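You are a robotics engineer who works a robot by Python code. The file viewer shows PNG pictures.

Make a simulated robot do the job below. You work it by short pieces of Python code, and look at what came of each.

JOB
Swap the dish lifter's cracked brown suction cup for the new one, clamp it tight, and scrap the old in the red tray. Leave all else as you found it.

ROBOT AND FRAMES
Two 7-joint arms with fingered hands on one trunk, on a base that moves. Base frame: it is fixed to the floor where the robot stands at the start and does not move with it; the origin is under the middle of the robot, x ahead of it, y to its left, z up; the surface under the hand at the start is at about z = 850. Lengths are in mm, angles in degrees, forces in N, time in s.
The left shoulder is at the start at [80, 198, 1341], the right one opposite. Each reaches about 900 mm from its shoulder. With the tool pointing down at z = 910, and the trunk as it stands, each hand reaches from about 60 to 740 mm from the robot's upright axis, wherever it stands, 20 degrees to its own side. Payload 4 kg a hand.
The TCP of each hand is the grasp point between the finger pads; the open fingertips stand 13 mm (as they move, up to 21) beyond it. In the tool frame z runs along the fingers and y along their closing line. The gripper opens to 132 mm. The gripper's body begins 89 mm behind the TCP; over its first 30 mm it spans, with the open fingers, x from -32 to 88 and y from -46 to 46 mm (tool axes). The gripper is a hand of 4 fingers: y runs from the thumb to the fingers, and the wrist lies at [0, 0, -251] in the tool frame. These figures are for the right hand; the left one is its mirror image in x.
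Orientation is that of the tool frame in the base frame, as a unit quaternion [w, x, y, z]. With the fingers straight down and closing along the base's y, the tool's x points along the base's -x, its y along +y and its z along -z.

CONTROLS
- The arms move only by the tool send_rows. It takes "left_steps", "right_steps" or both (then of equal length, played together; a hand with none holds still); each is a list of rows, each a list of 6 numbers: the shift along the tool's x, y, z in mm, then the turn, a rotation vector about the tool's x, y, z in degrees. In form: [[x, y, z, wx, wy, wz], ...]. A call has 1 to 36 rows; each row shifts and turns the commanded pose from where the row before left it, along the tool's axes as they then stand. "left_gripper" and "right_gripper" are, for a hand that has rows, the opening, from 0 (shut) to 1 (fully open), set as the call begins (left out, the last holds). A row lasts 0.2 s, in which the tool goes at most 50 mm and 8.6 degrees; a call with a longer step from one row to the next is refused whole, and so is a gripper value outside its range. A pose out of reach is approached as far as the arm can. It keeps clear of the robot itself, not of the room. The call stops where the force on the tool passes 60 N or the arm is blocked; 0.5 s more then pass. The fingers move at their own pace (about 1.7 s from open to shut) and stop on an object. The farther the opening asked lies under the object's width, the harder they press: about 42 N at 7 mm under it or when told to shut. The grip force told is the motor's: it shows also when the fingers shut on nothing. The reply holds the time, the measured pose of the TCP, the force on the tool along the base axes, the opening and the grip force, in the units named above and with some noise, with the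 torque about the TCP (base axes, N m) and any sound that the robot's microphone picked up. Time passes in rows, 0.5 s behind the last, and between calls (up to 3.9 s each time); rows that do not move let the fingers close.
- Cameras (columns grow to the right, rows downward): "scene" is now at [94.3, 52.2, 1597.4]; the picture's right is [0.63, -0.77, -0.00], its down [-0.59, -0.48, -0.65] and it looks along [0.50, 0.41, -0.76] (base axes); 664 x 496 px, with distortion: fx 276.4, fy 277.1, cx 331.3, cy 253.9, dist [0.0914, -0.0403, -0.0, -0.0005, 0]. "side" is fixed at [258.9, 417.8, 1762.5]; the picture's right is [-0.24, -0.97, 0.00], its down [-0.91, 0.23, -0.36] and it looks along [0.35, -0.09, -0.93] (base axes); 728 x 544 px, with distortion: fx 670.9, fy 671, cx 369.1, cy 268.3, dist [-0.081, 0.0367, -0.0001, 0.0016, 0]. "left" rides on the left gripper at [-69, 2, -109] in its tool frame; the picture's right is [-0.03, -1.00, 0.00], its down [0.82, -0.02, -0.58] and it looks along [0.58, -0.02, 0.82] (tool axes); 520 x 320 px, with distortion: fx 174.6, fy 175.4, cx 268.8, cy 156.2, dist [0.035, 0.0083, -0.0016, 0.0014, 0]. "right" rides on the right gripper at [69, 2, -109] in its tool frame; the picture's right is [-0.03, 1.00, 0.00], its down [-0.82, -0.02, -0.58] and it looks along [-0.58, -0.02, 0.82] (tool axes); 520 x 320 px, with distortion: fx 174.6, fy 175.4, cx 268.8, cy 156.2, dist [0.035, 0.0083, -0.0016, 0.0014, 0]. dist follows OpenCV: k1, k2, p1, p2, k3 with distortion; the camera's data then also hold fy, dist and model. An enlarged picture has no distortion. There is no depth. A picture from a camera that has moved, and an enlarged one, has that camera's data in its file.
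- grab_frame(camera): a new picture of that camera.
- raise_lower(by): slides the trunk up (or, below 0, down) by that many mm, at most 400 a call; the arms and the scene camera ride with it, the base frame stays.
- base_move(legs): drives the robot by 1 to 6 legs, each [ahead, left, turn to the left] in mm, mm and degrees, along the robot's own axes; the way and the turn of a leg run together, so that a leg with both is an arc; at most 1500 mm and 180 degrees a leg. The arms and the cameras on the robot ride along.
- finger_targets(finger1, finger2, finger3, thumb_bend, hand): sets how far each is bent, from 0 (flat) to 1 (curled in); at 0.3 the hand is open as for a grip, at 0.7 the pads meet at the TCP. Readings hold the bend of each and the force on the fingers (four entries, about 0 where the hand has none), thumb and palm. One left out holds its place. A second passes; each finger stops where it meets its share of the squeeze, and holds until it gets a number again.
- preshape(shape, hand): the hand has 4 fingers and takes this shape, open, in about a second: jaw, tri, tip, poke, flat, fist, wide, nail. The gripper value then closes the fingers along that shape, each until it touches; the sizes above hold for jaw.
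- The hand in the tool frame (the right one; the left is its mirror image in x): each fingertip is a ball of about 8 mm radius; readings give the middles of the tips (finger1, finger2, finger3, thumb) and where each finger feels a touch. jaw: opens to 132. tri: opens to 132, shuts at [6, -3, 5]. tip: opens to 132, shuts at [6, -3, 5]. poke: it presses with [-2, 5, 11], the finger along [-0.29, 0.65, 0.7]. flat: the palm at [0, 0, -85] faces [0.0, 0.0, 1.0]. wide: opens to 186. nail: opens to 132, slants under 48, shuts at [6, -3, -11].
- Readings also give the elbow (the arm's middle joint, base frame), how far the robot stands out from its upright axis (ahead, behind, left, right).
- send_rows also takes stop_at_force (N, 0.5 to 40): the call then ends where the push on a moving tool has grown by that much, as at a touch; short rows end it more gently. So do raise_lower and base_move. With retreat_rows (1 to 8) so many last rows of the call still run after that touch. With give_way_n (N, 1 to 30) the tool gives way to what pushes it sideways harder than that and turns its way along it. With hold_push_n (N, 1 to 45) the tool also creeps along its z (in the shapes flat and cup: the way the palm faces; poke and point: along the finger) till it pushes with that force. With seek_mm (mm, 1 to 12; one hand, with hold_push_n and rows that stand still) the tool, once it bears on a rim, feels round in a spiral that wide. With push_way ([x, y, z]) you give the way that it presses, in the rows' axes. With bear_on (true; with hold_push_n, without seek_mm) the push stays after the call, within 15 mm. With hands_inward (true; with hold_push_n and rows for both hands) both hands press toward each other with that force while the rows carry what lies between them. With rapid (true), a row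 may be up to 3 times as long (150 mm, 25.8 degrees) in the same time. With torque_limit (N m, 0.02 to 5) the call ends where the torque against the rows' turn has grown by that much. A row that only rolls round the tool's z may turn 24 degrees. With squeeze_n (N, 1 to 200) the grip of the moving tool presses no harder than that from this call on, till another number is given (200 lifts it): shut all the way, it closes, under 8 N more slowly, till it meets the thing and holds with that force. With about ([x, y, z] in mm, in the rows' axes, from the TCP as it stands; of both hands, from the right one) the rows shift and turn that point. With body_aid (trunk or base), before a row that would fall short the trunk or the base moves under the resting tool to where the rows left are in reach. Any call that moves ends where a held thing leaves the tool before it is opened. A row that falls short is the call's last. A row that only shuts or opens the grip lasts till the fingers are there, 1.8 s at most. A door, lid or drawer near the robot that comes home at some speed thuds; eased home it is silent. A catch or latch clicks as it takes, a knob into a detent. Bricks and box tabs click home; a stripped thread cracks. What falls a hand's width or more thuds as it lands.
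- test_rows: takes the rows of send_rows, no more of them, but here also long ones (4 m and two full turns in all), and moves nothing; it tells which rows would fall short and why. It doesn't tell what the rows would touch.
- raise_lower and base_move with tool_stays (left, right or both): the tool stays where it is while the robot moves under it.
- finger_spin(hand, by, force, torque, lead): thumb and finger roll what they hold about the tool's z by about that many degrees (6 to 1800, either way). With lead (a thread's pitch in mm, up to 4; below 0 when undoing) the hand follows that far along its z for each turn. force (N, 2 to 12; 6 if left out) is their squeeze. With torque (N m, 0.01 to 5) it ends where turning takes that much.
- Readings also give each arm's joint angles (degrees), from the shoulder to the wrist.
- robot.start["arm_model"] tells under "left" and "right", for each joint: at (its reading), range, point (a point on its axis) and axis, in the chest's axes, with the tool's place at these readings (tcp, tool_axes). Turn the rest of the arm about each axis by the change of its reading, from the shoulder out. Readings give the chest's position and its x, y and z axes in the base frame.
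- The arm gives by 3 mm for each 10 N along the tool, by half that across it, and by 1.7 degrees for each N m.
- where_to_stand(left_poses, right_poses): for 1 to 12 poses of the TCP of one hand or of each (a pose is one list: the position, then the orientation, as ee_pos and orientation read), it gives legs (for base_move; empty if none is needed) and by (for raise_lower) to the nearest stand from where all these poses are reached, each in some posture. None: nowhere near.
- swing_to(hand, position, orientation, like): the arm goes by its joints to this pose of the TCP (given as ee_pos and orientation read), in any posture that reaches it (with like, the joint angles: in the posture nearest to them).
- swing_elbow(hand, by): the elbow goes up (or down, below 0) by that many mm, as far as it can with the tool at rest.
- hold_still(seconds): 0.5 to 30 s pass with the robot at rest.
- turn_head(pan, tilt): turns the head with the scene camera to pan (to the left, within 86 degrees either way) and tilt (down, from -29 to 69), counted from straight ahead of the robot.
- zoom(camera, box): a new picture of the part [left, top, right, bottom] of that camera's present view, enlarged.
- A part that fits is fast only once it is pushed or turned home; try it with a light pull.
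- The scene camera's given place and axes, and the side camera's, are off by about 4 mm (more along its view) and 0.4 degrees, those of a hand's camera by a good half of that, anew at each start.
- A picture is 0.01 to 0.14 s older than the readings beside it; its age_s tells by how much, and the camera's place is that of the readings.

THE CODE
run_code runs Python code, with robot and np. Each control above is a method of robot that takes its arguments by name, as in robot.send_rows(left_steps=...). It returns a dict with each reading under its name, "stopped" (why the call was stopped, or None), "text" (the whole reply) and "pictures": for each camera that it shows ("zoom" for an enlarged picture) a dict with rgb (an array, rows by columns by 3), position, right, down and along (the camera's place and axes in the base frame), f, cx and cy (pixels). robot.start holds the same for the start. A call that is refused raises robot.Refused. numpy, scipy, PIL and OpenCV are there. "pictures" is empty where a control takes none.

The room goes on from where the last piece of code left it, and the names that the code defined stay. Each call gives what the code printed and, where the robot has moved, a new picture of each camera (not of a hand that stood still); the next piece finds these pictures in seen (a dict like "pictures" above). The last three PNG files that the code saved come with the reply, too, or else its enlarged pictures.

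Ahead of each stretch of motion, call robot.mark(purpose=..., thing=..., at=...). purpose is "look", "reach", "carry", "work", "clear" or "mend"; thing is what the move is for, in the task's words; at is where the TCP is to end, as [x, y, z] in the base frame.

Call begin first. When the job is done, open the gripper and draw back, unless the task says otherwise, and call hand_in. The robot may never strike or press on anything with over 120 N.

Request:
begin()

```text
The code runs in /workdir/runs/start0.
time_s: 0.0
left_ee_pos: [330.3, 488.5, 985.7]
left_orientation: [0.001, 0.0, 1.0, 0.0]
left_force: [-0.4, -0.1, 1.0]
left_wrist_torque: [-0.03, 0.01, -0.01]
left_gripper_width: 132.2
left_finger_force: 0.1
left_shape: jaw
left_bend: [0.3, 0.3, 0.3, 0.3]
left_finger forces: [0.0, 0.0, 0.0, 0.0, 0.0, 0.1]
left_fingertips: [[-18.0, 73.5, 5.2], [18.2, 74.2, 5.1], [17.4, -73.5, 4.9], [-18.4, -73.9, 5.1]]
left_joint angles: [49.5, -23.4, 81.1, 60.4, 105.9, 163.9, 146.3]
left_elbow: [140.8, 268.1, 1125.2]
right_ee_pos: [576.5, 74.9, 1023.8]
right_orientation: [0.001, 0.0, 1.0, 0.0]
right_force: [-0.4, -0.2, 0.1]
right_wrist_torque: [-0.01, 0.02, 0.0]
right_gripper_width: 131.8
right_finger_force: 0.0
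right_shape: jaw
right_bend: [0.3, 0.3, 0.3, 0.3]
right_finger forces: [0.0, 0.0, 0.0, 0.1, 0.0, 0.0]
right_fingertips: [[18.1, 73.8, 5.2], [-17.8, 74.0, 5.0], [-17.6, -73.4, 5.1], [17.9, -74.4, 5.3]]
right_joint angles: [-28.7, 38.6, 27.7, 49.8, 112.5, 156.5, 51.3]
right_elbow: [320.2, -66.3, 1173.9]
trunk travel left (down, up): [-750.0, 90.0]
robot x, y, heading: [0.0, -1.6, 0.0]
stands out: [637.0, 275.0, 572.0, 288.0]
chest position: [2.2, 2.1, 1341.1]
chest axes: [[1.0, 0.0, -0.0022], [0.0, 1.0, -0.0015], [0.0022, 0.0015, 1.0]]
head pan, tilt: [39.3, 49.3]
at 0 s; pictures: scene, right, left, side
```

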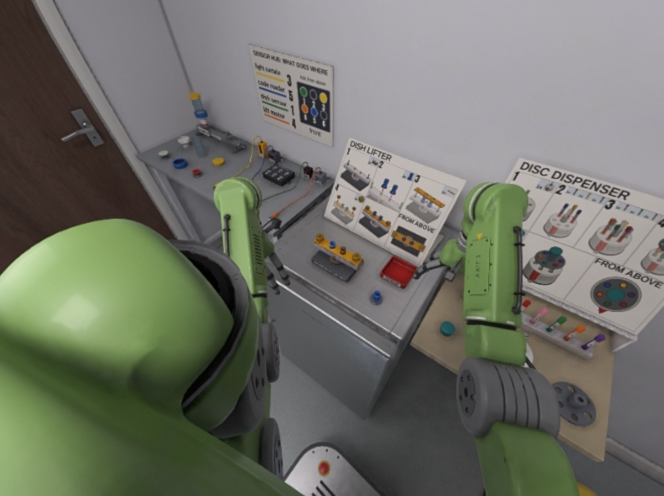

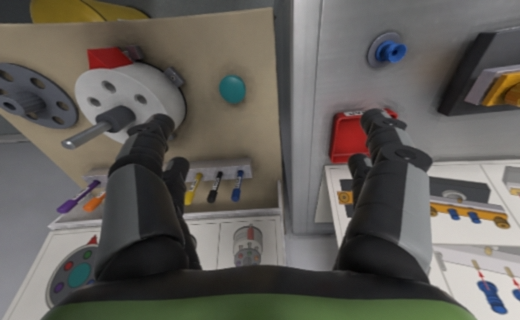

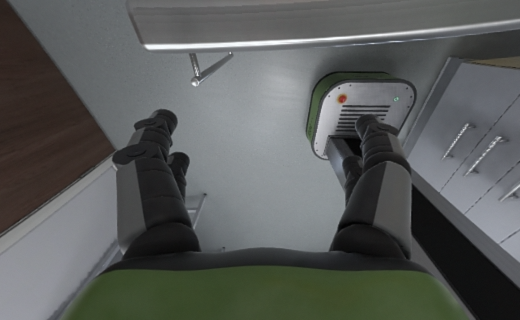

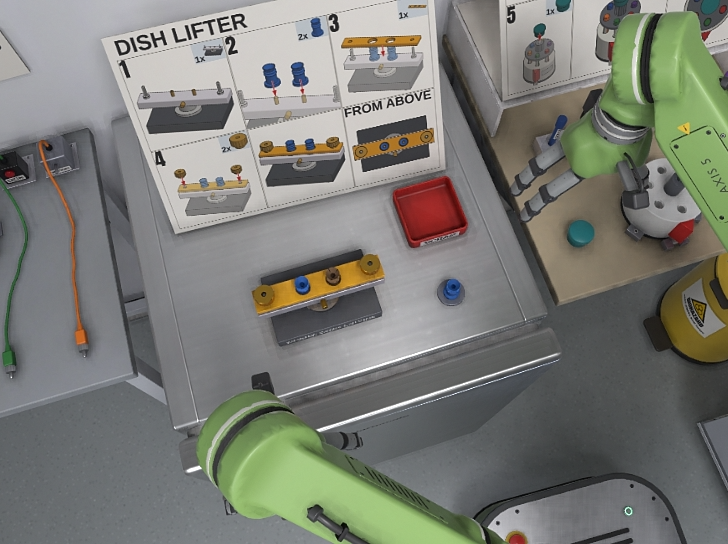

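```python
import numpy as np
from PIL import Image
print(robot.start.keys())
print(robot.start['arm_model'])
r=robot.zoom(camera='side',box=[100,0,450,240]); Image.fromarray(r['pictures']['zoom']['rgb']).save('z1.png')
print(r['text'])
r=robot.zoom(camera='side',box=[240,230,400,350]); Image.fromarray(r['pictures']['zoom']['rgb']).save('z2.png');z2=r['pictures']['zoom']
r=robot.zoom(camera='scene',box=[300,215,420,315]); Image.fromarray(r['pictures']['zoom']['rgb']).save('z3.png');z3=r['pictures']['zoom']
print({k:v for k,v in z3.items() if k!='rgb'}, z3['rgb'].shape)
```

```text
dict_keys(['stopped', 'text', 'time_s', 'left_ee_pos', 'left_orientation', 'left_force', 'left_wrist_torque', 'left_gripper_width', 'left_finger_force', 'left_shape', 'left_bend', 'left_finger forces', 'left_fingertips', 'left_joint angles', 'left_elbow', 'right_ee_pos', 'right_orientation', 'right_force', 'right_wrist_torque', 'right_gripper_width', 'right_finger_force', 'right_shape', 'right_bend', 'right_finger forces', 'right_fingertips', 'right_joint angles', 'right_elbow', 'trunk travel left (down, up)', 'robot x, y, heading', 'stands out', 'chest position', 'chest axes', 'head pan, tilt', 'pictures', 'arm_model'])
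{'left': {'at': [49.54, -23.36, 81.07, 60.43, 105.85, 163.88, 146.3], 'range': [[-107.0, 107.0], [-66.0, 124.0], [-26.0, 95.0], [2.0, 147.0], [-164.0, 164.0], [-164.0, 164.0], [-172.0, 172.0]], 'point': [[76.8, 195.3, 100.7], [77.0, 195.5, 0.6], [34.1, 145.1, -153.7], [138.9, 267.8, -212.6], [205.7, 346.2, -198.0], [324.2, 485.3, -99.7], [324.5, 485.5, -169.7]], 'axis': [[-0.0022, -0.0015, 1.0], [0.7609, -0.6489, 0.0007], [0.7609, -0.6489, 0.0007], [0.7609, -0.6489, 0.0007], [-0.5712, -0.6702, -0.4739], [-0.7222, -0.4817, 0.4963], [-0.0038, -0.0023, 1.0]], 'slides': [False, False, False, False, False, False, False], 'tcp': [325.2, 485.9, -351.1], 'tool_axes': [[-1.0, -0.0001, -0.0038], [-0.0001, 1.0, 0.0023], [0.0038, 0.0023, -1.0]]}, 'right': {'at': [-28.73, 38.6, 27.66, 49.8, 112.54, 156.55, 51.28], 'range': [[-107.0, 107.0], [-66.0, 124.0], [-26.0, 95.0], [2.0, 147.0], [-164.0, 164.0], [-164.0, 164.0], [-172.0, 172.0]], 'point': [[76.8, -199.7, 100.1], [77.0, -199.6, 0.0], [169.2, -149.0, -131.0], [316.7, -68.1, -165.2], [407.5, -18.3, -154.4], [570.8, 71.2, -62.7], [571.0, 71.3, -132.7]], 'axis': [[0.0022, 0.0015, -1.0], [0.4807, -0.8769, -0.0003], [0.4807, -0.8769, -0.0003], [0.4807, -0.8769, -0.0003], [0.7868, 0.4312, 0.4416], [0.5435, 0.6767, -0.4966], [0.0036, 0.0023, -1.0]], 'slides': [False, False, False, False, False, False, False], 'tcp': [571.7, 71.7, -314.1], 'tool_axes': [[-1.0, 0.0, -0.0036], [0.0, 1.0, 0.0023], [0.0036, 0.0023, -1.0]]}}
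2.03 times; it has an f, cx and cy of its own
{'position': array([  94.3,   52.2, 1597.4]), 'right': array([ 6.332e-01, -7.740e-01, -2.000e-04]), 'down': array([-0.5879, -0.4807, -0.6506]), 'along': array([ 0.5034,  0.4121, -0.7594]), 'f': 1385.9, 'cx': 189.7, 'cy': 194.0, 'age_s': 0.07} (498, 664, 3)
at 0 s; pictures: z1.png, z2.png, z3.png
```

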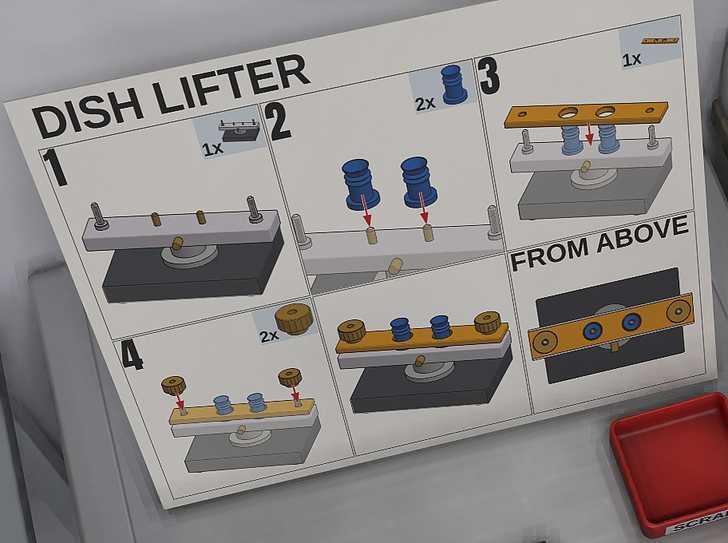

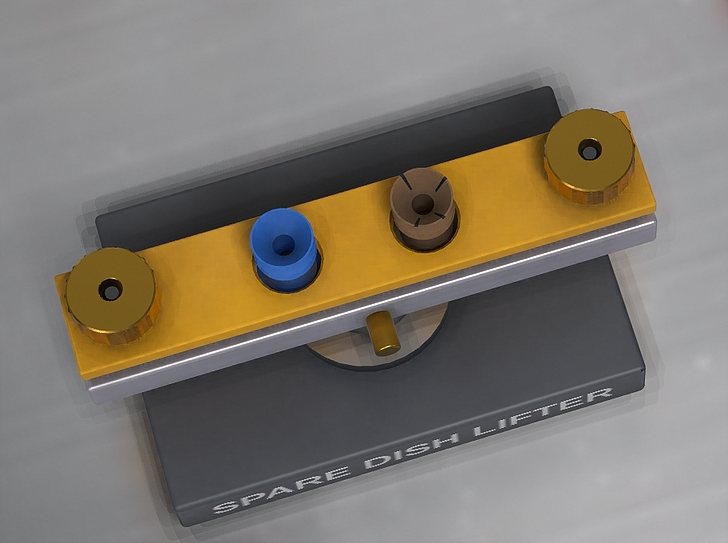

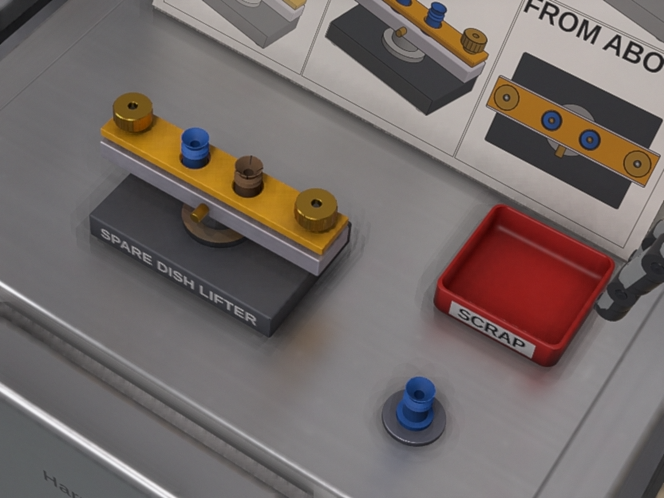

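```python
def Z(cam,box,name=None):
    r=robot.zoom(camera=cam,box=box); p=r['pictures']['zoom']
    if name: Image.fromarray(p['rgb']).save(name)
    return p
a=Z('side',[225,20,345,110+20],'z1.png')
b=Z('side',[330,10,450,100],'z2.png')
c=Z('side',[130,55,250,145],'z3.png')
```

```text
at 0 s; pictures: z1.png, z2.png, z3.png
```

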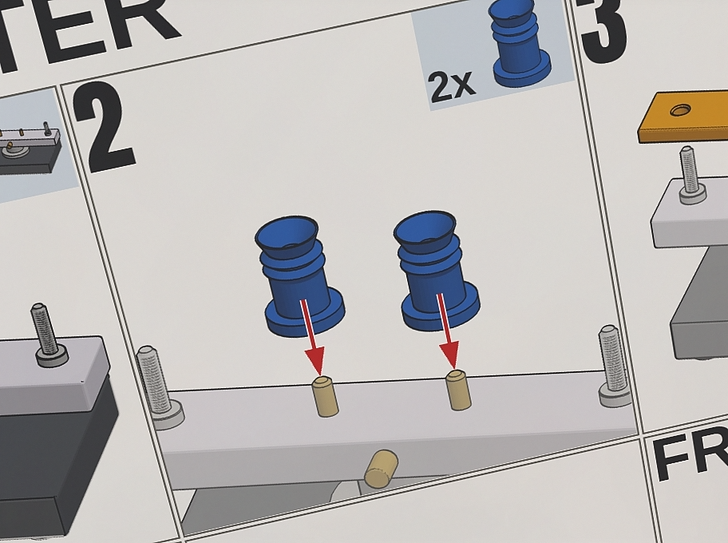

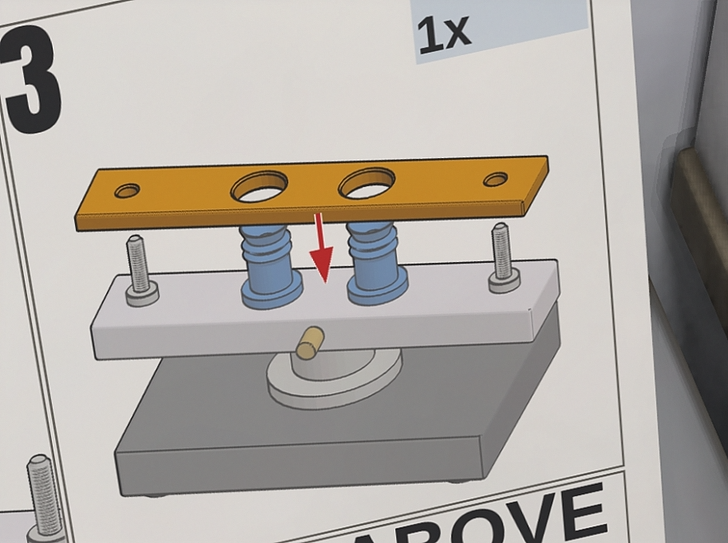

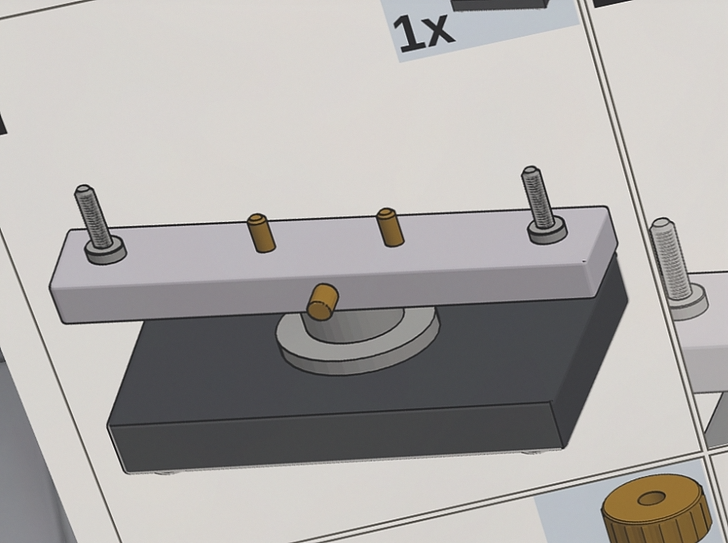

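```python
sc1=Z('scene',[312,228,368,270],'z1.png')
sc2=Z('scene',[352,268,408,310],'z2.png')
sd2=Z('side',[390,230,510,320],'z3.png')
for p in (sc1,sc2,sd2): print({k:v for k,v in p.items() if k!='rgb'}, p['rgb'].shape)
```

```text
{'position': array([  94.3,   52.2, 1597.4]), 'right': array([ 6.332e-01, -7.740e-01, -2.000e-04]), 'down': array([-0.5879, -0.4807, -0.6506]), 'along': array([ 0.5034,  0.4121, -0.7594]), 'f': 3282.0, 'cx': 228.7, 'cy': 306.6, 'age_s': 0.07} (498, 664, 3)
{'position': array([  94.3,   52.2, 1597.4]), 'right': array([ 6.332e-01, -7.740e-01, -2.000e-04]), 'down': array([-0.5879, -0.4807, -0.6506]), 'along': array([ 0.5034,  0.4121, -0.7594]), 'f': 3296.5, 'cx': -245.2, 'cy': -167.1, 'age_s': 0.07} (498, 664, 3)
{'position': array([ 258.9,  417.8, 1762.5]), 'right': array([-0.2443, -0.9697,  0.    ]), 'down': array([-0.9061,  0.2283, -0.3561]), 'along': array([ 0.3453, -0.087 , -0.9345]), 'f': 4035.2, 'cx': -124.1, 'cy': 230.8, 'age_s': 0.064} (543, 728, 3)
at 0 s; pictures: z1.png, z2.png, z3.png
```

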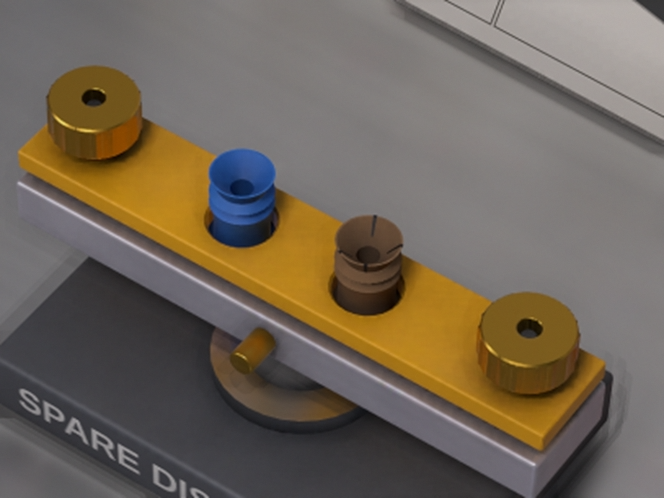

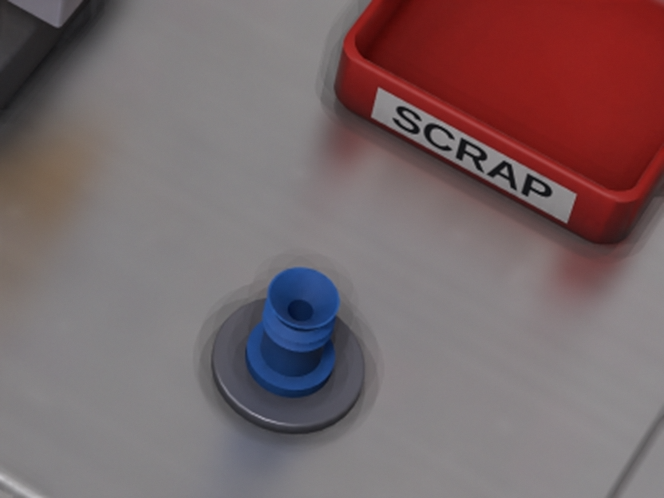

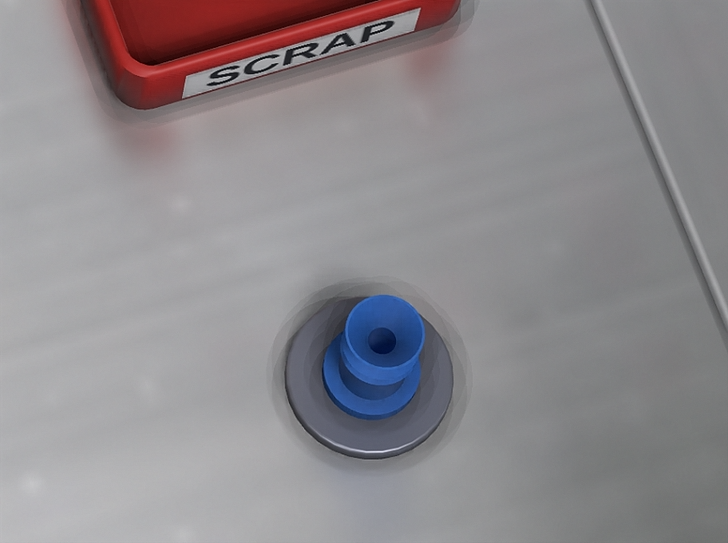

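```python
sdL=Z('side',[245,250,325,310],'z1.png')
sdR=Z('side',[310,240,390,300],'z2.png')
sdA=Z('side',[240,235,400,355],'z3.png')
for p in (sdL,sdR,sdA): print({k:v for k,v in p.items() if k!='rgb'}, p['rgb'].shape)
def ray(p,u,v):
    d=p['along']+p['right']*(u-p['cx'])/p['f']+p['down']*(v-p['cy'])/p['f']
    return np.array(p['position'],float),d/np.linalg.norm(d)
def tri(*obs):
    A=np.zeros((3,3));b=np.zeros(3);R=[]
    for p,u,v in obs:
        o,d=ray(p,u,v);M=np.eye(3)-np.outer(d,d);A+=M;b+=M@o;R.append((o,M))
    x=np.linalg.solve(A,b)
    return x.round(1),[round(float(np.linalg.norm(M@(x-o))),1) for o,M in R]
def onz(p,u,v,z):
    o,d=ray(p,u,v);return (o+d*(z-o[2])/d[2]).round(1)
def proj(p,X):
    d=np.array(X,float)-p['position'];z=d@p['along']
    return np.array([p['cx']+p['f']*(d@p['right'])/z,p['cy']+p['f']*(d@p['down'])/z])
```

```text
{'position': array([ 258.9,  417.8, 1762.5]), 'right': array([-0.2443, -0.9697,  0.    ]), 'down': array([-0.9061,  0.2283, -0.3561]), 'along': array([ 0.3453, -0.087 , -0.9345]), 'f': 6052.9, 'cx': 1125.0, 'cy': 165.1, 'age_s': 0.064} (543, 728, 3)
{'position': array([ 258.9,  417.8, 1762.5]), 'right': array([-0.2443, -0.9697,  0.    ]), 'down': array([-0.9061,  0.2283, -0.3561]), 'along': array([ 0.3453, -0.087 , -0.9345]), 'f': 6061.3, 'cx': 536.6, 'cy': 255.7, 'age_s': 0.064} (543, 728, 3)
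{'position': array([ 258.9,  417.8, 1762.5]), 'right': array([-0.2443, -0.9697,  0.    ]), 'down': array([-0.9061,  0.2283, -0.3561]), 'along': array([ 0.3453, -0.087 , -0.9345]), 'f': 3020.1, 'cx': 586.5, 'cy': 150.4, 'age_s': 0.064} (543, 728, 3)
at 0 s; pictures: z1.png, z2.png, z3.png
```

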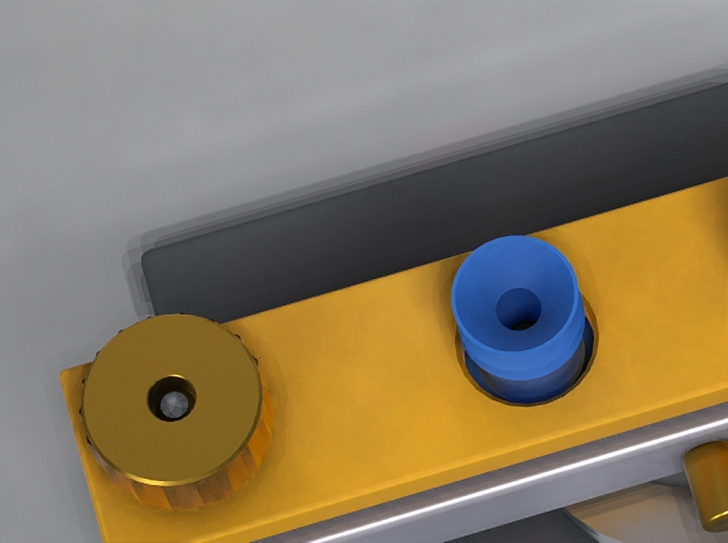

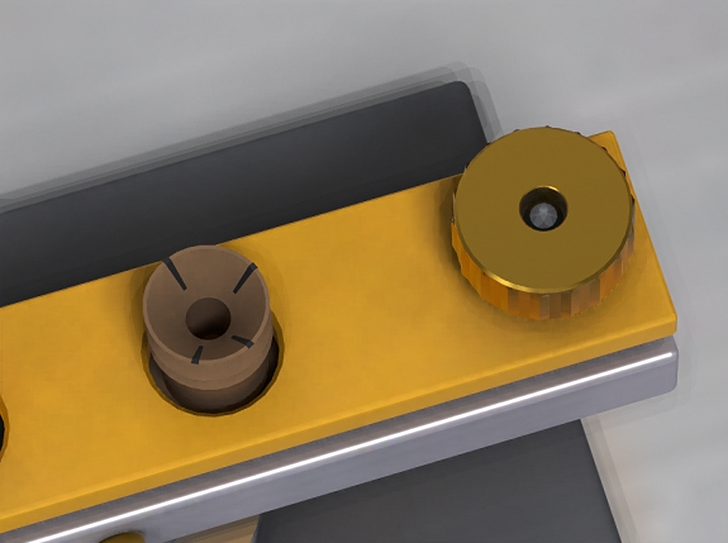

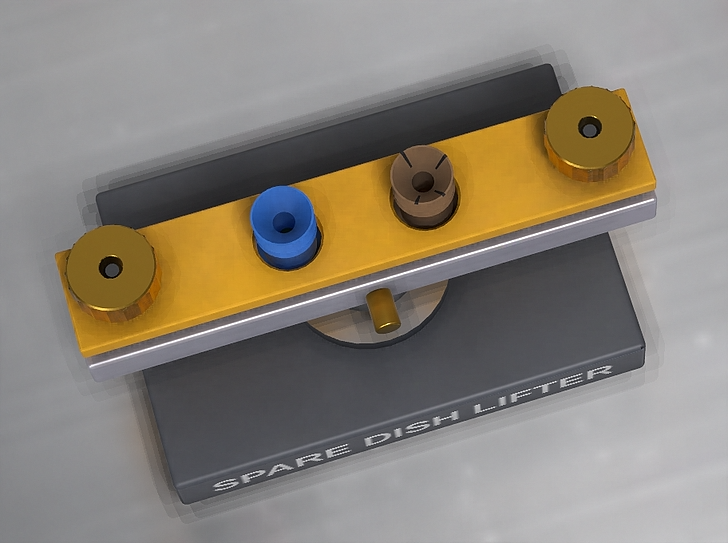

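```python
print('nutL top',tri((sdL,172,398),(sc1,94,97)))
print('nutR top',tri((sdR,543,208),(sc1,529,327)))
print('blue top',tri((sdL,516,293),(sc1,242,173)))
print('brown top',tri((sdR,206,304),(sc1,369,240)))
print('new top',tri((sd2,385,332),(sc2,303,296)))
print('bar near-left top',tri((sdA,81,352),(sc1,19,154)))
print('bar near-right top',tri((sdR,676,319),(sc1,543,440)))
print('bar far-right top',tri((sdR,610,131),(sc1,604,365)))
print('base near-left top',tri((sdA,177,484),(z3,91,216)))
print('base near-right top',tri((sdA,645,345),(z3,270,311)))
print('base near-right bot',tri((sdA,644,367),(z3,271,329)))
print('disc',tri((sd2,369,374),(sc2,288,360)))
print('block near-left top',tri((sdA,90,364),(sc1,19,181)))
print('block near-right top',tri((sdR,674,352),(sc1,535,480)))
sdT=Z('side',[380,165,490,255],'z1.png')
scT=Z('scene',[372,248,428,292],'z2.png')
s0=robot.start['pictures']
rr=Z('right',[340,10,520,125],'z3.png')
```

```text
nutL top (array([559.1, 481.4, 948.5]), [0.7, 0.7])
nutR top (array([566.5, 339.2, 950.2]), [0.6, 0.6])
blue top (array([561.8, 430.8, 950.1]), [0.5, 0.5])
brown top (array([563.9, 389.5, 950.4]), [0.6, 0.6])
new top (array([527.4, 230.4, 896. ]), [0.6, 0.6])
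bar near-left top (array([543. , 496.2, 928.8]), [0.8, 0.8])
bar near-right top (array([552.3, 322.7, 930.3]), [0.5, 0.5])
bar far-right top (array([583.1, 324.8, 930.4]), [0.3, 0.3])
base near-left top (array([511.7, 480.6, 880.5]), [0.8, 0.8])
base near-right top (array([515.9, 334.5, 895.1]), [1.5, 1.5])
base near-right bot (array([516. , 334.1, 875. ]), [2.6, 2.6])
disc (array([527.7, 230.5, 865.3]), [0.5, 0.5])
block near-left top (array([541.7, 495.3, 919.6]), [0.6, 0.6])
block near-right top (array([552.3, 322.9, 913.8]), [0.3, 0.3])
at 0 s; pictures: z1.png, z2.png, z3.png
```

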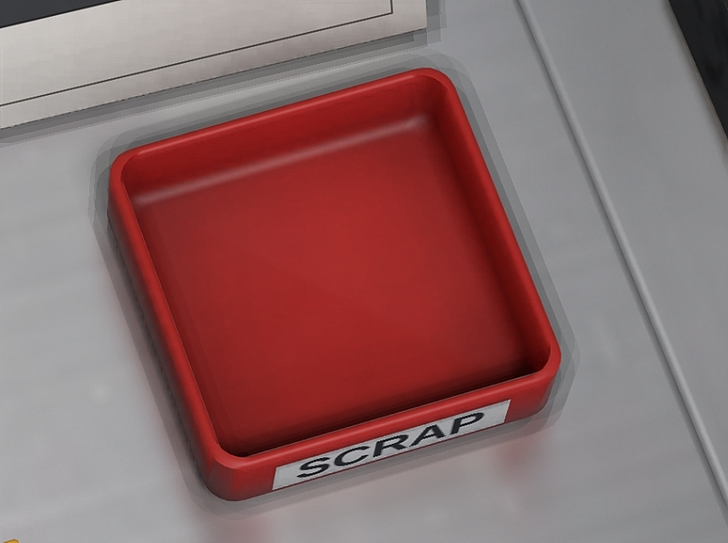

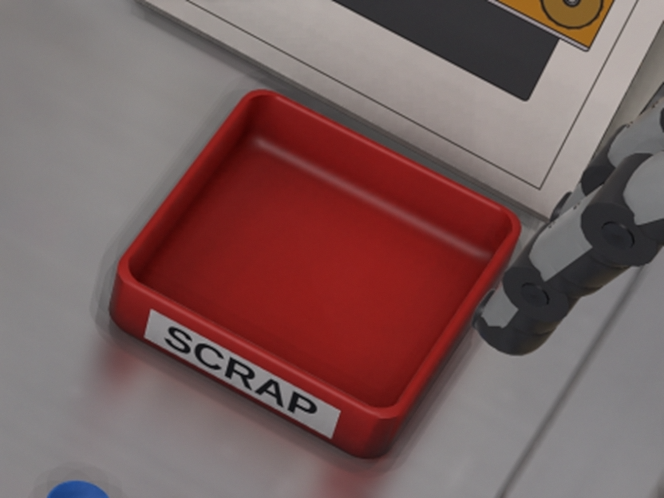

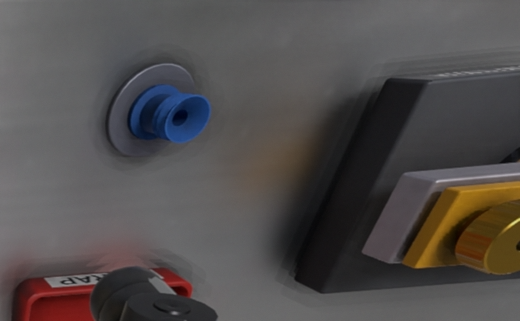

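```python
a=Z('side',[160,150,260,225],'z1.png')
b=Z('side',[250,120,350,195],'z2.png')
c=Z('scene',[325,180,385,225],'z3.png')
print('new top',tri((sd2,385,332),(sc2,303,296),(rr,186,118)))
print('new top',tri((sd2,385,332),(rr,186,118)))
print('new top',tri((sc2,303,296),(rr,186,118)))
print('tray', tri((sdT,113,160),(scT,255,92)),tri((sdT,445,72),(scT,517,212)),tri((sdT,558,365),(scT,393,417)),tri((sdT,218,465),(scT,119,275)))
```

```text
new top (array([533. , 229.6, 885.1]), [2.9, 3.4, 2.4])
new top (array([532.9, 228.2, 882.7]), [1.9, 1.9])
new top (array([536.2, 232.5, 880.2]), [2.0, 2.0])
tray (array([691.4, 272.3, 884.1]), [0.6, 0.6]) (array([690.6, 188.9, 894.1]), [0.2, 0.2]) (array([612.6, 182.9, 885.7]), [0.5, 0.5]) (array([609. , 267.9, 881.8]), [0.5, 0.5])
at 0 s; pictures: z1.png, z2.png, z3.png
```

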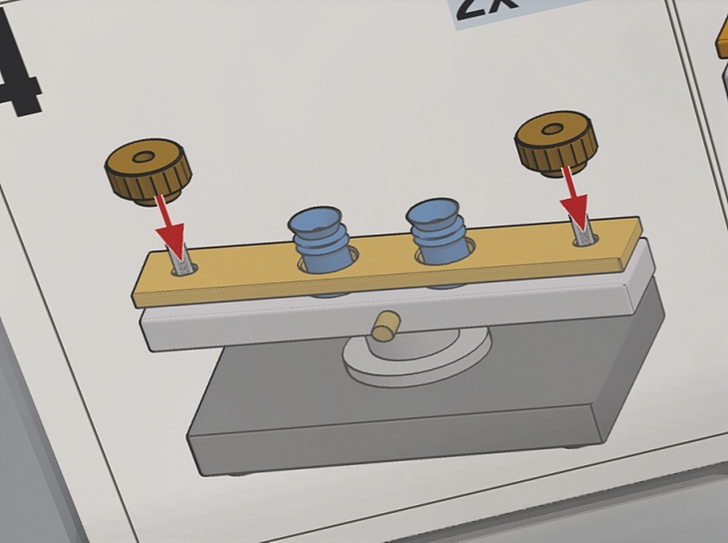

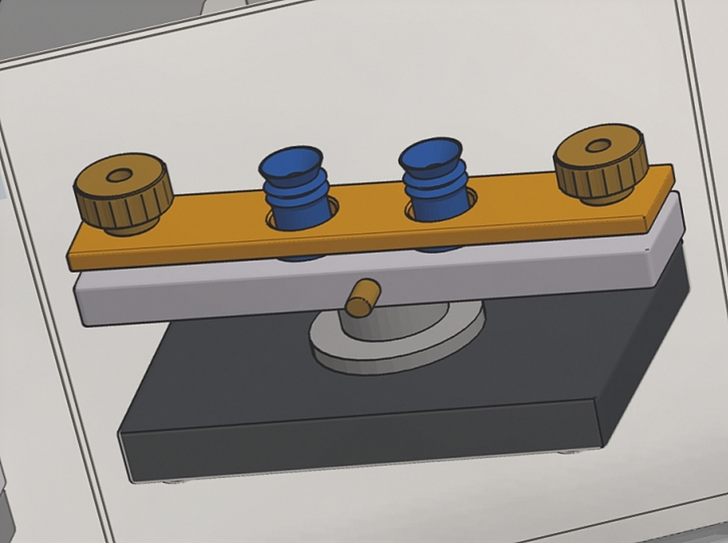

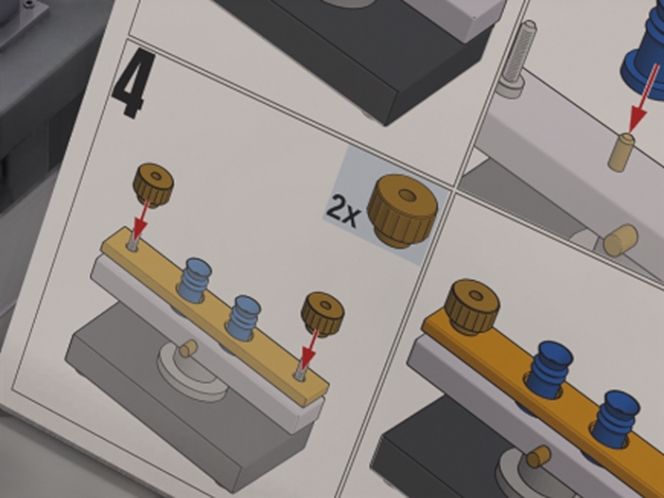

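```python
a=Z('left',[100,0,460,220],'z1.png')
b=Z('scene',[220,240,480,496],'z2.png')
c=Z('side',[0,300,728,544],'z3.png')
from scipy.spatial.transform import Rotation as Rot
def quat(R):
    q=Rot.from_matrix(R).as_quat(); return [float(q[3]),float(q[0]),float(q[1]),float(q[2])]
def Rq(q): return Rot.from_quat([q[1],q[2],q[3],q[0]]).as_matrix()
R0=np.diag([-1.,1,-1])
def Rdown(yaw): return Rot.from_euler('z',yaw,degrees=True).as_matrix()@R0
def pose(p,yaw): return list(map(float,p))+quat(Rdown(yaw))
for yl,yr in ((-87,93),(93,93),(-87,-87)):
    w=robot.where_to_stand(left_poses=[pose([560,481,930],yl),pose([563,410,915],yl),pose([563,410,990],yl),pose([540,560,860],yl)],
      right_poses=[pose([566,339,930],yr),pose([564,389,930],yr),pose([564,389,990],yr),pose([528,230,870],yr),pose([650,228,900],yr),pose([480,300,860],yr)])
    print(w['text'] if isinstance(w,dict) else w)
```

```text
legs: [[75.0, 225.0, 0.0]]
by: 0.0
legs: [[75.0, 225.0, 0.0]]
by: 0.0
legs: [[75.0, 225.0, 0.0]]
by: 0.0
at 0 s; pictures: scene, side, z1.png, z2.png, z3.png
```

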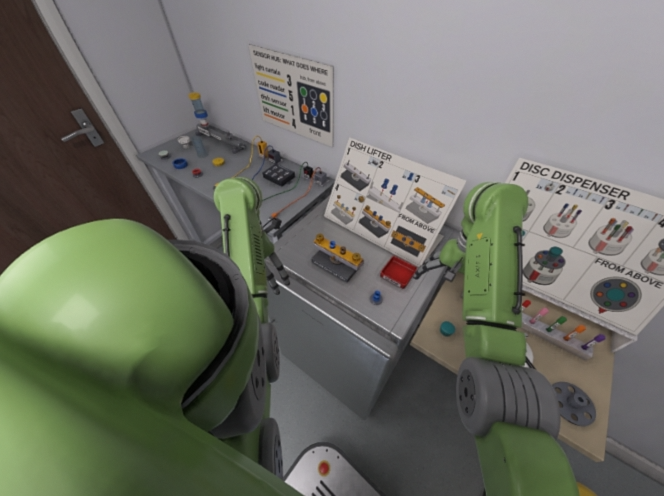

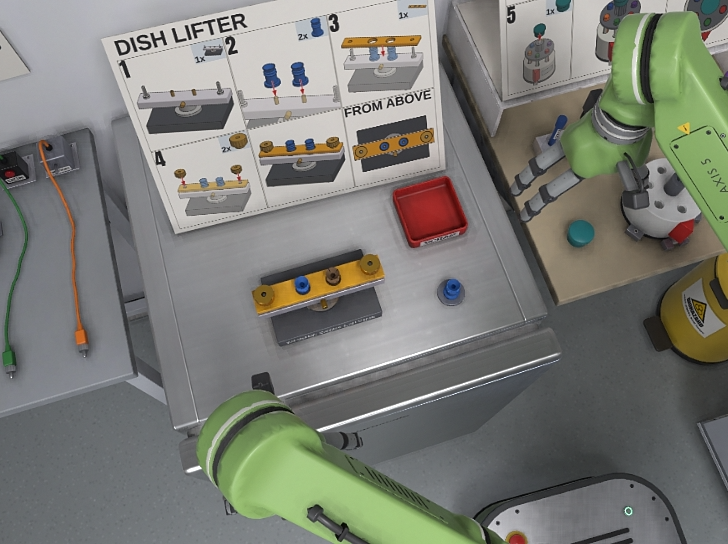

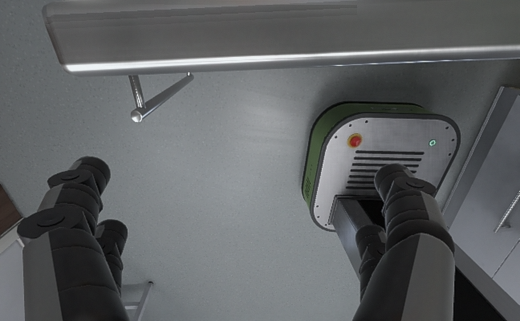

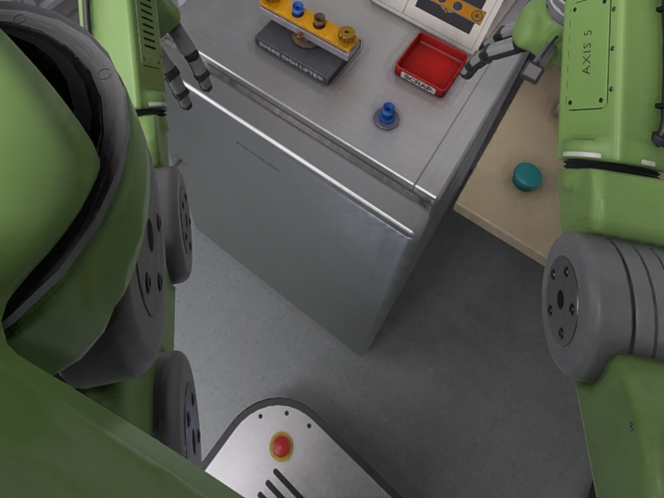

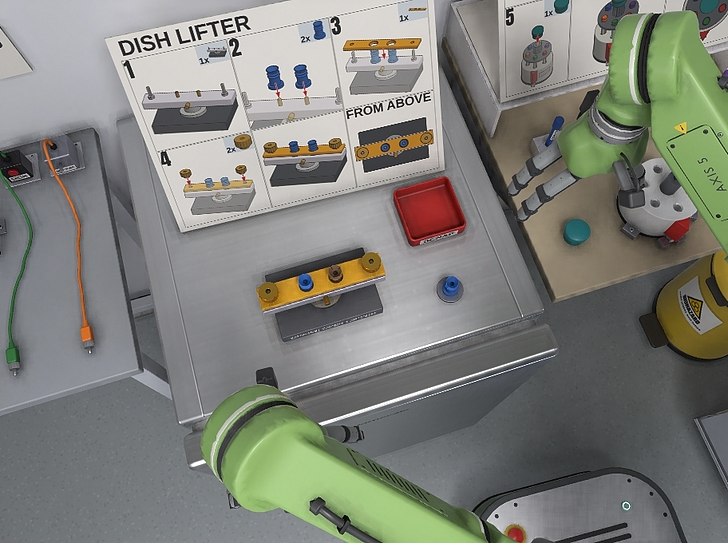

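```python
print('rod ball ray', [onz(a,137,116,z) for z in (0,200,400,600)])
print('rod base ray', [onz(a,190,75,z) for z in (0,200,400,600)])
print('cab corner floor', onz(b,364,354,0), onz(b,197,232,0))
print('door top corner', tri((b,413,236),(c,556,353)))
print('top corner', tri((b,436,199),(c,544,313)))
print('door top left',onz(c,190,468,835), onz(c,178,424,850))
print('card bottom', onz(c,180,232,850),onz(c,445,171,850))
print('base front',onz(b,280,398,250),onz(b,280,398,300), onz(c,612,468,250),onz(c,612,468,300))
AM=robot.start['arm_model']
def fk(hand,q):
    m=AM[hand];T=np.eye(4);pts=[]
    for i in range(7):
        ax=np.array(m['axis'][i]);ax=ax/np.linalg.norm(ax);p=np.array(m['point'][i])
        pts.append((T@np.r_[p,1])[:3])
        Ri=Rot.from_rotvec(ax*np.radians(q[i]-m['at'][i])).as_matrix()
        Ti=np.eye(4);Ti[:3,:3]=Ri;Ti[:3,3]=p-Ri@p;T=T@Ti
    return (T@np.r_[m['tcp'],1])[:3],T[:3,:3]@np.array(m['tool_axes']).T,pts
from scipy.optimize import least_squares
def ik(hand,p,R,q0,chest):
    m=AM[hand];lo,hi=np.array(m['range']).T
    def f(q):
        x,Rr,_=fk(hand,q)
        return np.r_[x-(np.array(p)-chest),Rot.from_matrix(Rr@R.T).as_rotvec()*300,(q-q0)*0.01]
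    s=least_squares(f,np.clip(q0,lo+.1,hi-.1),bounds=(lo,hi))
    return s.x.round(0),round(float(np.linalg.norm(s.fun[:6])),1)
for base in ((40,330),(75,330),(75,225),(40,380)):
    ch=np.array([base[0],base[1],1341.]);print(base)
    for p,y in (([566,339,930],93),([559,481,930],93),([564,389,930],93),([564,389,990],93),([528,230,870],93),([650,228,900],93),([480,300,860],93)):
        print('  R',p,*ik('right',p,Rdown(y),np.array(AM['right']['at']),ch))
    for p,y in (([559,481,930],-87),([563,410,915],-87),([563,410,990],-87),([520,560,860],-87)):
        print('  L',p,*ik('left',p,Rdown(y),np.array(AM['left']['at']),ch))
```

```text
rod ball ray [array([141.3, 914.7,   0. ]), array([188.1, 837.5, 200. ]), array([234.9, 760.2, 400. ]), array([281.6, 682.9, 600. ])]
rod base ray [array([287.7, 691.8,   0. ]), array([307.8, 655.2, 200. ]), array([327.8, 618.6, 400. ]), array([347.9, 582. , 600. ])]
cab corner floor [430.6 106.5   0. ] [381.1 651.    0. ]
door top corner (array([403.9, 107.2, 851.3]), [2.4, 2.4])
top corner (array([461.2, 108.5, 865.2]), [2.3, 2.3])
door top left [375.5 642.4 835. ] [435.1 646.2 850. ]
card bottom [721.3 602.2 850. ] [723.7 178.3 850. ]
base front [206.1 184.6 250. ] [202.  179.7 300. ] [ 219.5 -126.9  250. ] [ 220.8 -108.9  300. ]
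(40, 330)
  R [566, 339, 930] [-25.  12.  44.  53. 125. 141. -33.] 0.0
  R [559, 481, 930] [-38.  35.  23.  45. 133. 130. -12.] 0.0
  R [564, 389, 930] [-30.  19.  37.  52. 127. 139. -26.] 0.0
  R [564, 389, 990] [-30.  17.  54.  41. 121. 147. -32.] 0.0
  R [528, 230, 870] [-14.  -4.  42.  69. 128. 137. -41.] 0.0
  R [650, 228, 900] [-10.  28.  27.  47. 135. 127. -38.] 0.0
  R [480, 300, 860] [-25.  -7.  40.  76. 127. 138. -31.] 0.0
  L [559, 481, 930] [ -6.  -5.  62.  53. 125. 142. 134.] 0.0
  L [563, 410, 915] [-15.  -0.  55.  52. 128. 138. 145.] 0.0
  L [563, 410, 990] [-15.  -0.  68.  47. 115. 154. 132.] 0.0
  L [520, 560, 860] [  5. -15.  58.  59. 134. 128. 132.] 0.0
(75, 330)
  R [566, 339, 930] [-27.   3.  51.  57. 122. 145. -34.] 0.0
  R [559, 481, 930] [-41.  26.  30.  50. 129. 136. -13.] 0.0
  R [564, 389, 930] [-32.  10.  45.  55. 124. 143. -27.] 0.0
  R [564, 389, 990] [-32.   7.  64.  42. 119. 149. -32.] 0.0
  R [528, 230, 870] [-15. -12.  45.  75. 126. 140. -42.] 0.0
  R [650, 228, 900] [-11.  17.  35.  53. 131. 133. -41.] 0.0
  R [480, 300, 860] [-27. -14.  42.  82. 126. 140. -30.] 0.0
  L [559, 481, 930] [ -6. -15.  67.  59. 123. 145. 132.] 0.0
  L [563, 410, 915] [-16.  -9.  60.  58. 125. 141. 144.] 0.0
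  L [563, 410, 990] [-16. -11.  76.  50. 113. 157. 131.] 0.0
  L [520, 560, 860] [  5. -24.  61.  65. 133. 130. 131.] 0.0
(75, 225)
  R [566, 339, 930] [-37.  20.  35.  52. 127. 139. -19.] 0.0
  R [559, 481, 930] [-48.  56.   5.  32. 142. 115.   7.] 0.0
  R [564, 389, 930] [-41.  30.  26.  48. 131. 133. -11.] 0.0
  R [564, 389, 990] [-41.  29.  39.  42. 123. 144. -18.] 0.0
  R [528, 230, 870] [-29.  -1.  39.  71. 127. 138. -27.] 0.0
  R [650, 228, 900] [-22.  27.  27.  49. 134. 129. -27.] 0.0
  R [480, 300, 860] [-40.   0.  34.  73. 128. 137. -15.] 0.0
  L [559, 481, 930] [  8. -15.  69.  56. 124. 142. 119.] 0.0
  L [563, 410, 915] [ -2. -14.  65.  59. 126. 141. 130.] 0.0
  L [563, 410, 990] [ -1. -17.  82.  50. 114. 155. 119.] 0.0
  L [520, 560, 860] [ 21. -19.  61.  59. 135. 127. 117.] 0.0
(40, 380)
  R [566, 339, 930] [-19.   6.  50.  54. 124. 143. -40.] 0.0
  R [559, 481, 930] [-34.  25.  32.  50. 129. 136. -20.] 0.0
  R [564, 389, 930] [-25.  12.  44.  54. 125. 141. -33.] 0.0
  R [564, 389, 990] [-25.   9.  62.  41. 120. 148. -38.] 0.0
  R [528, 230, 870] [ -7.  -7.  44.  70. 128. 138. -48.] 0.0
  R [650, 228, 900] [ -5.  25.  29.  48. 134. 128. -44.] 0.0
  R [480, 300, 860] [-18. -12.  42.  78. 127. 139. -38.] 0.0
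  L [559, 481, 930] [-12.  -3.  59.  53. 125. 142. 140.] 0.0
  L [563, 410, 915] [-20.   4.  52.  50. 129. 136. 152.] 0.0
  L [563, 410, 990] [-20.   5.  63.  47. 115. 153. 139.] 0.0
  L [520, 560, 860] [ -2. -15.  58.  60. 134. 129. 139.] 0.0
at 0 s; pictures: none, as the robot has not moved
```

```python
def show(r,hands=('right',)):
    print('t',r.get('time_s'),'stopped',r.get('stopped'))
    for h in hands:
        for k in ('ee_pos','orientation','force','wrist_torque','gripper_width','finger_force','finger forces','fingertips','joint angles'):
            if h+'_'+k in r: print(' ',h,k,r[h+'_'+k])
robot.mark(purpose='reach',thing="dish lifter's right thumb nut",at=[621,405,1024])
r=robot.base_move(legs=[[45,330,0]])
print(r['text'])
r=robot.turn_head(pan=5,tilt=57)
print(r['text'])
last=r
```

```text
time_s: 3.1
left_ee_pos: [373.4, 827.4, 985.9]
left_orientation: [-0.001, -0.003, 1.0, -0.002]
left_force: [-0.9, 1.1, 0.0]
left_wrist_torque: [0.01, 0.02, 0.04]
left_gripper_width: 132.2
left_finger_force: 0.1
left_shape: jaw
left_bend: [0.3, 0.3, 0.3, 0.3]
left_finger forces: [0.0, 0.1, 0.0, 0.0, 0.0, 0.1]
left_fingertips: [[-18.0, 73.5, 5.2], [18.2, 74.2, 5.1], [17.4, -73.5, 4.9], [-18.4, -73.9, 5.1]]
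left_joint angles: [49.5, -23.4, 81.2, 60.2, 105.7, 164.0, 146.3]
left_elbow: [185.2, 608.2, 1130.4]
right_ee_pos: [621.5, 415.1, 1022.8]
right_orientation: [-0.001, -0.003, 1.0, 0.0]
right_force: [0.5, 0.4, 0.4]
right_wrist_torque: [0.02, -0.03, 0.02]
right_gripper_width: 131.8
right_finger_force: 0.0
right_shape: jaw
right_bend: [0.3, 0.3, 0.3, 0.3]
right_finger forces: [0.1, 0.1, 0.1, 0.1, 0.0, 0.0]
right_fingertips: [[18.1, 73.8, 5.2], [-17.8, 74.0, 5.0], [-17.6, -73.4, 5.1], [17.9, -74.4, 5.3]]
right_joint angles: [-28.7, 38.6, 27.8, 49.7, 112.4, 156.7, 51.2]
right_elbow: [364.5, 271.9, 1177.1]
trunk travel left (down, up): [-750.0, 90.0]
robot x, y, heading: [45.1, 335.8, 0.1]
stands out: [637.0, 275.0, 572.0, 287.0]
chest position: [48.8, 340.0, 1340.3]
chest axes: [[1.0, 0.0048, -0.0025], [-0.0048, 1.0, -0.0021], [0.0025, 0.0021, 1.0]]
head pan, tilt: [39.3, 49.3]
time_s: 4.5
left_ee_pos: [373.3, 826.9, 986.1]
left_orientation: [-0.001, -0.003, 1.0, -0.002]
left_force: [-0.4, -0.3, 0.1]
left_wrist_torque: [-0.02, 0.06, -0.02]
left_gripper_width: 132.2
left_finger_force: 0.1
left_shape: jaw
left_bend: [0.3, 0.3, 0.3, 0.3]
left_finger forces: [0.0, 0.0, 0.0, 0.0, 0.0, 0.0]
left_fingertips: [[-18.0, 73.5, 5.2], [18.2, 74.2, 5.1], [17.4, -73.5, 4.9], [-18.4, -73.9, 5.1]]
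left_joint angles: [49.5, -23.3, 81.1, 60.2, 105.8, 164.0, 146.3]
left_elbow: [187.7, 609.2, 1129.9]
right_ee_pos: [621.4, 414.6, 1023.1]
right_orientation: [-0.001, -0.003, 1.0, 0.0]
right_force: [0.1, -0.6, 0.4]
right_wrist_torque: [0.03, 0.0, -0.02]
right_gripper_width: 131.8
right_finger_force: 0.0
right_shape: jaw
right_bend: [0.3, 0.3, 0.3, 0.3]
right_finger forces: [0.1, 0.0, 0.0, 0.0, 0.0, 0.0]
right_fingertips: [[18.1, 73.8, 5.2], [-17.8, 74.0, 5.0], [-17.6, -73.4, 5.1], [17.9, -74.4, 5.3]]
right_joint angles: [-28.8, 38.6, 27.7, 49.7, 112.4, 156.6, 51.2]
right_elbow: [364.5, 271.9, 1177.1]
trunk travel left (down, up): [-750.0, 90.0]
robot x, y, heading: [45.1, 335.7, 0.1]
stands out: [637.0, 275.0, 572.0, 288.0]
chest position: [49.4, 339.3, 1340.4]
chest axes: [[1.0, 0.0047, -0.0023], [-0.0047, 1.0, -0.0016], [0.0023, 0.0016, 1.0]]
head pan, tilt: [5.0, 57.1]
at 5 s; pictures: scene, right, left, side
```

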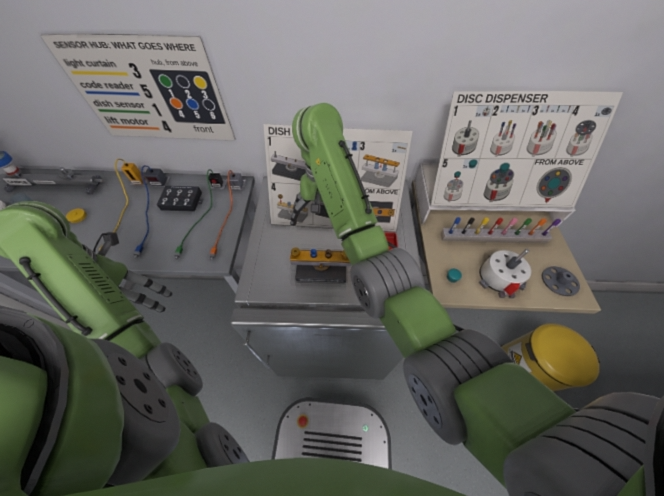

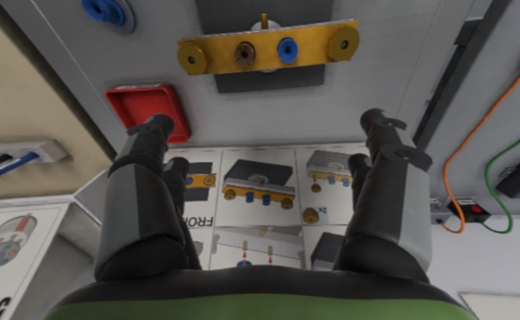

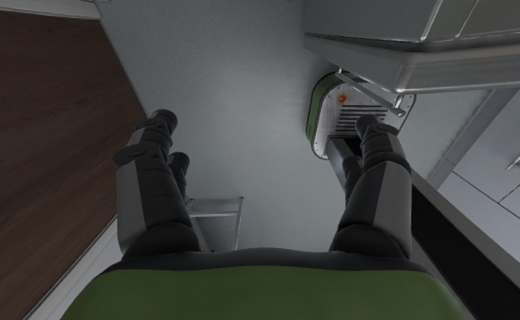

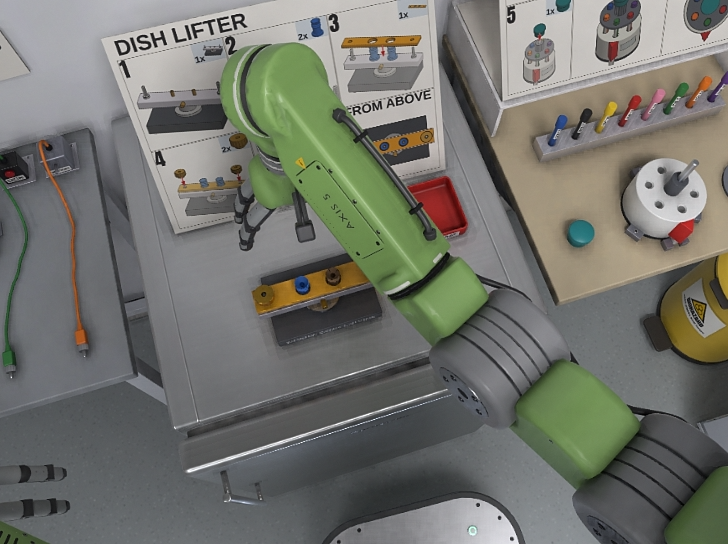

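```python
h1=Z('right',[170,15,280,90],'z1.png')
h2=Z('right',[260,5,370,80],'z2.png')
sc3=Z('scene',[286,238,350,286],'z3.png')
for p in (h1,h2,sc3): print({k:v for k,v in p.items() if k!='rgb'}, p['rgb'].shape)
h3=Z('right',[60,0,200,150])
```

```text
{'position': array([ 551.3,  416.3, 1132.9]), 'right': array([ 0.02  ,  0.9998, -0.001 ]), 'down': array([ 0.8167, -0.0158,  0.5768]), 'along': array([ 0.5767, -0.0124, -0.8169]), 'f': 779.2, 'cx': 452.2, 'cy': 609.5, 'age_s': 0.08} (321, 520, 3)
{'position': array([ 551.3,  416.3, 1132.9]), 'right': array([ 0.02  ,  0.9998, -0.001 ]), 'down': array([ 0.8167, -0.0158,  0.5768]), 'along': array([ 0.5767, -0.0124, -0.8169]), 'f': 780.9, 'cx': 58.5, 'cy': 651.8, 'age_s': 0.08} (321, 520, 3)
{'position': array([ 149.5,  345.9, 1587.3]), 'right': array([ 0.0913, -0.9958,  0.0014]), 'down': array([-0.837 , -0.0775, -0.5417]), 'along': array([ 0.5395,  0.0483, -0.8406]), 'f': 2871.7, 'cx': 469.6, 'cy': 165.0, 'age_s': 0.074} (498, 664, 3)
at 5 s; pictures: z1.png, z2.png, z3.png
```

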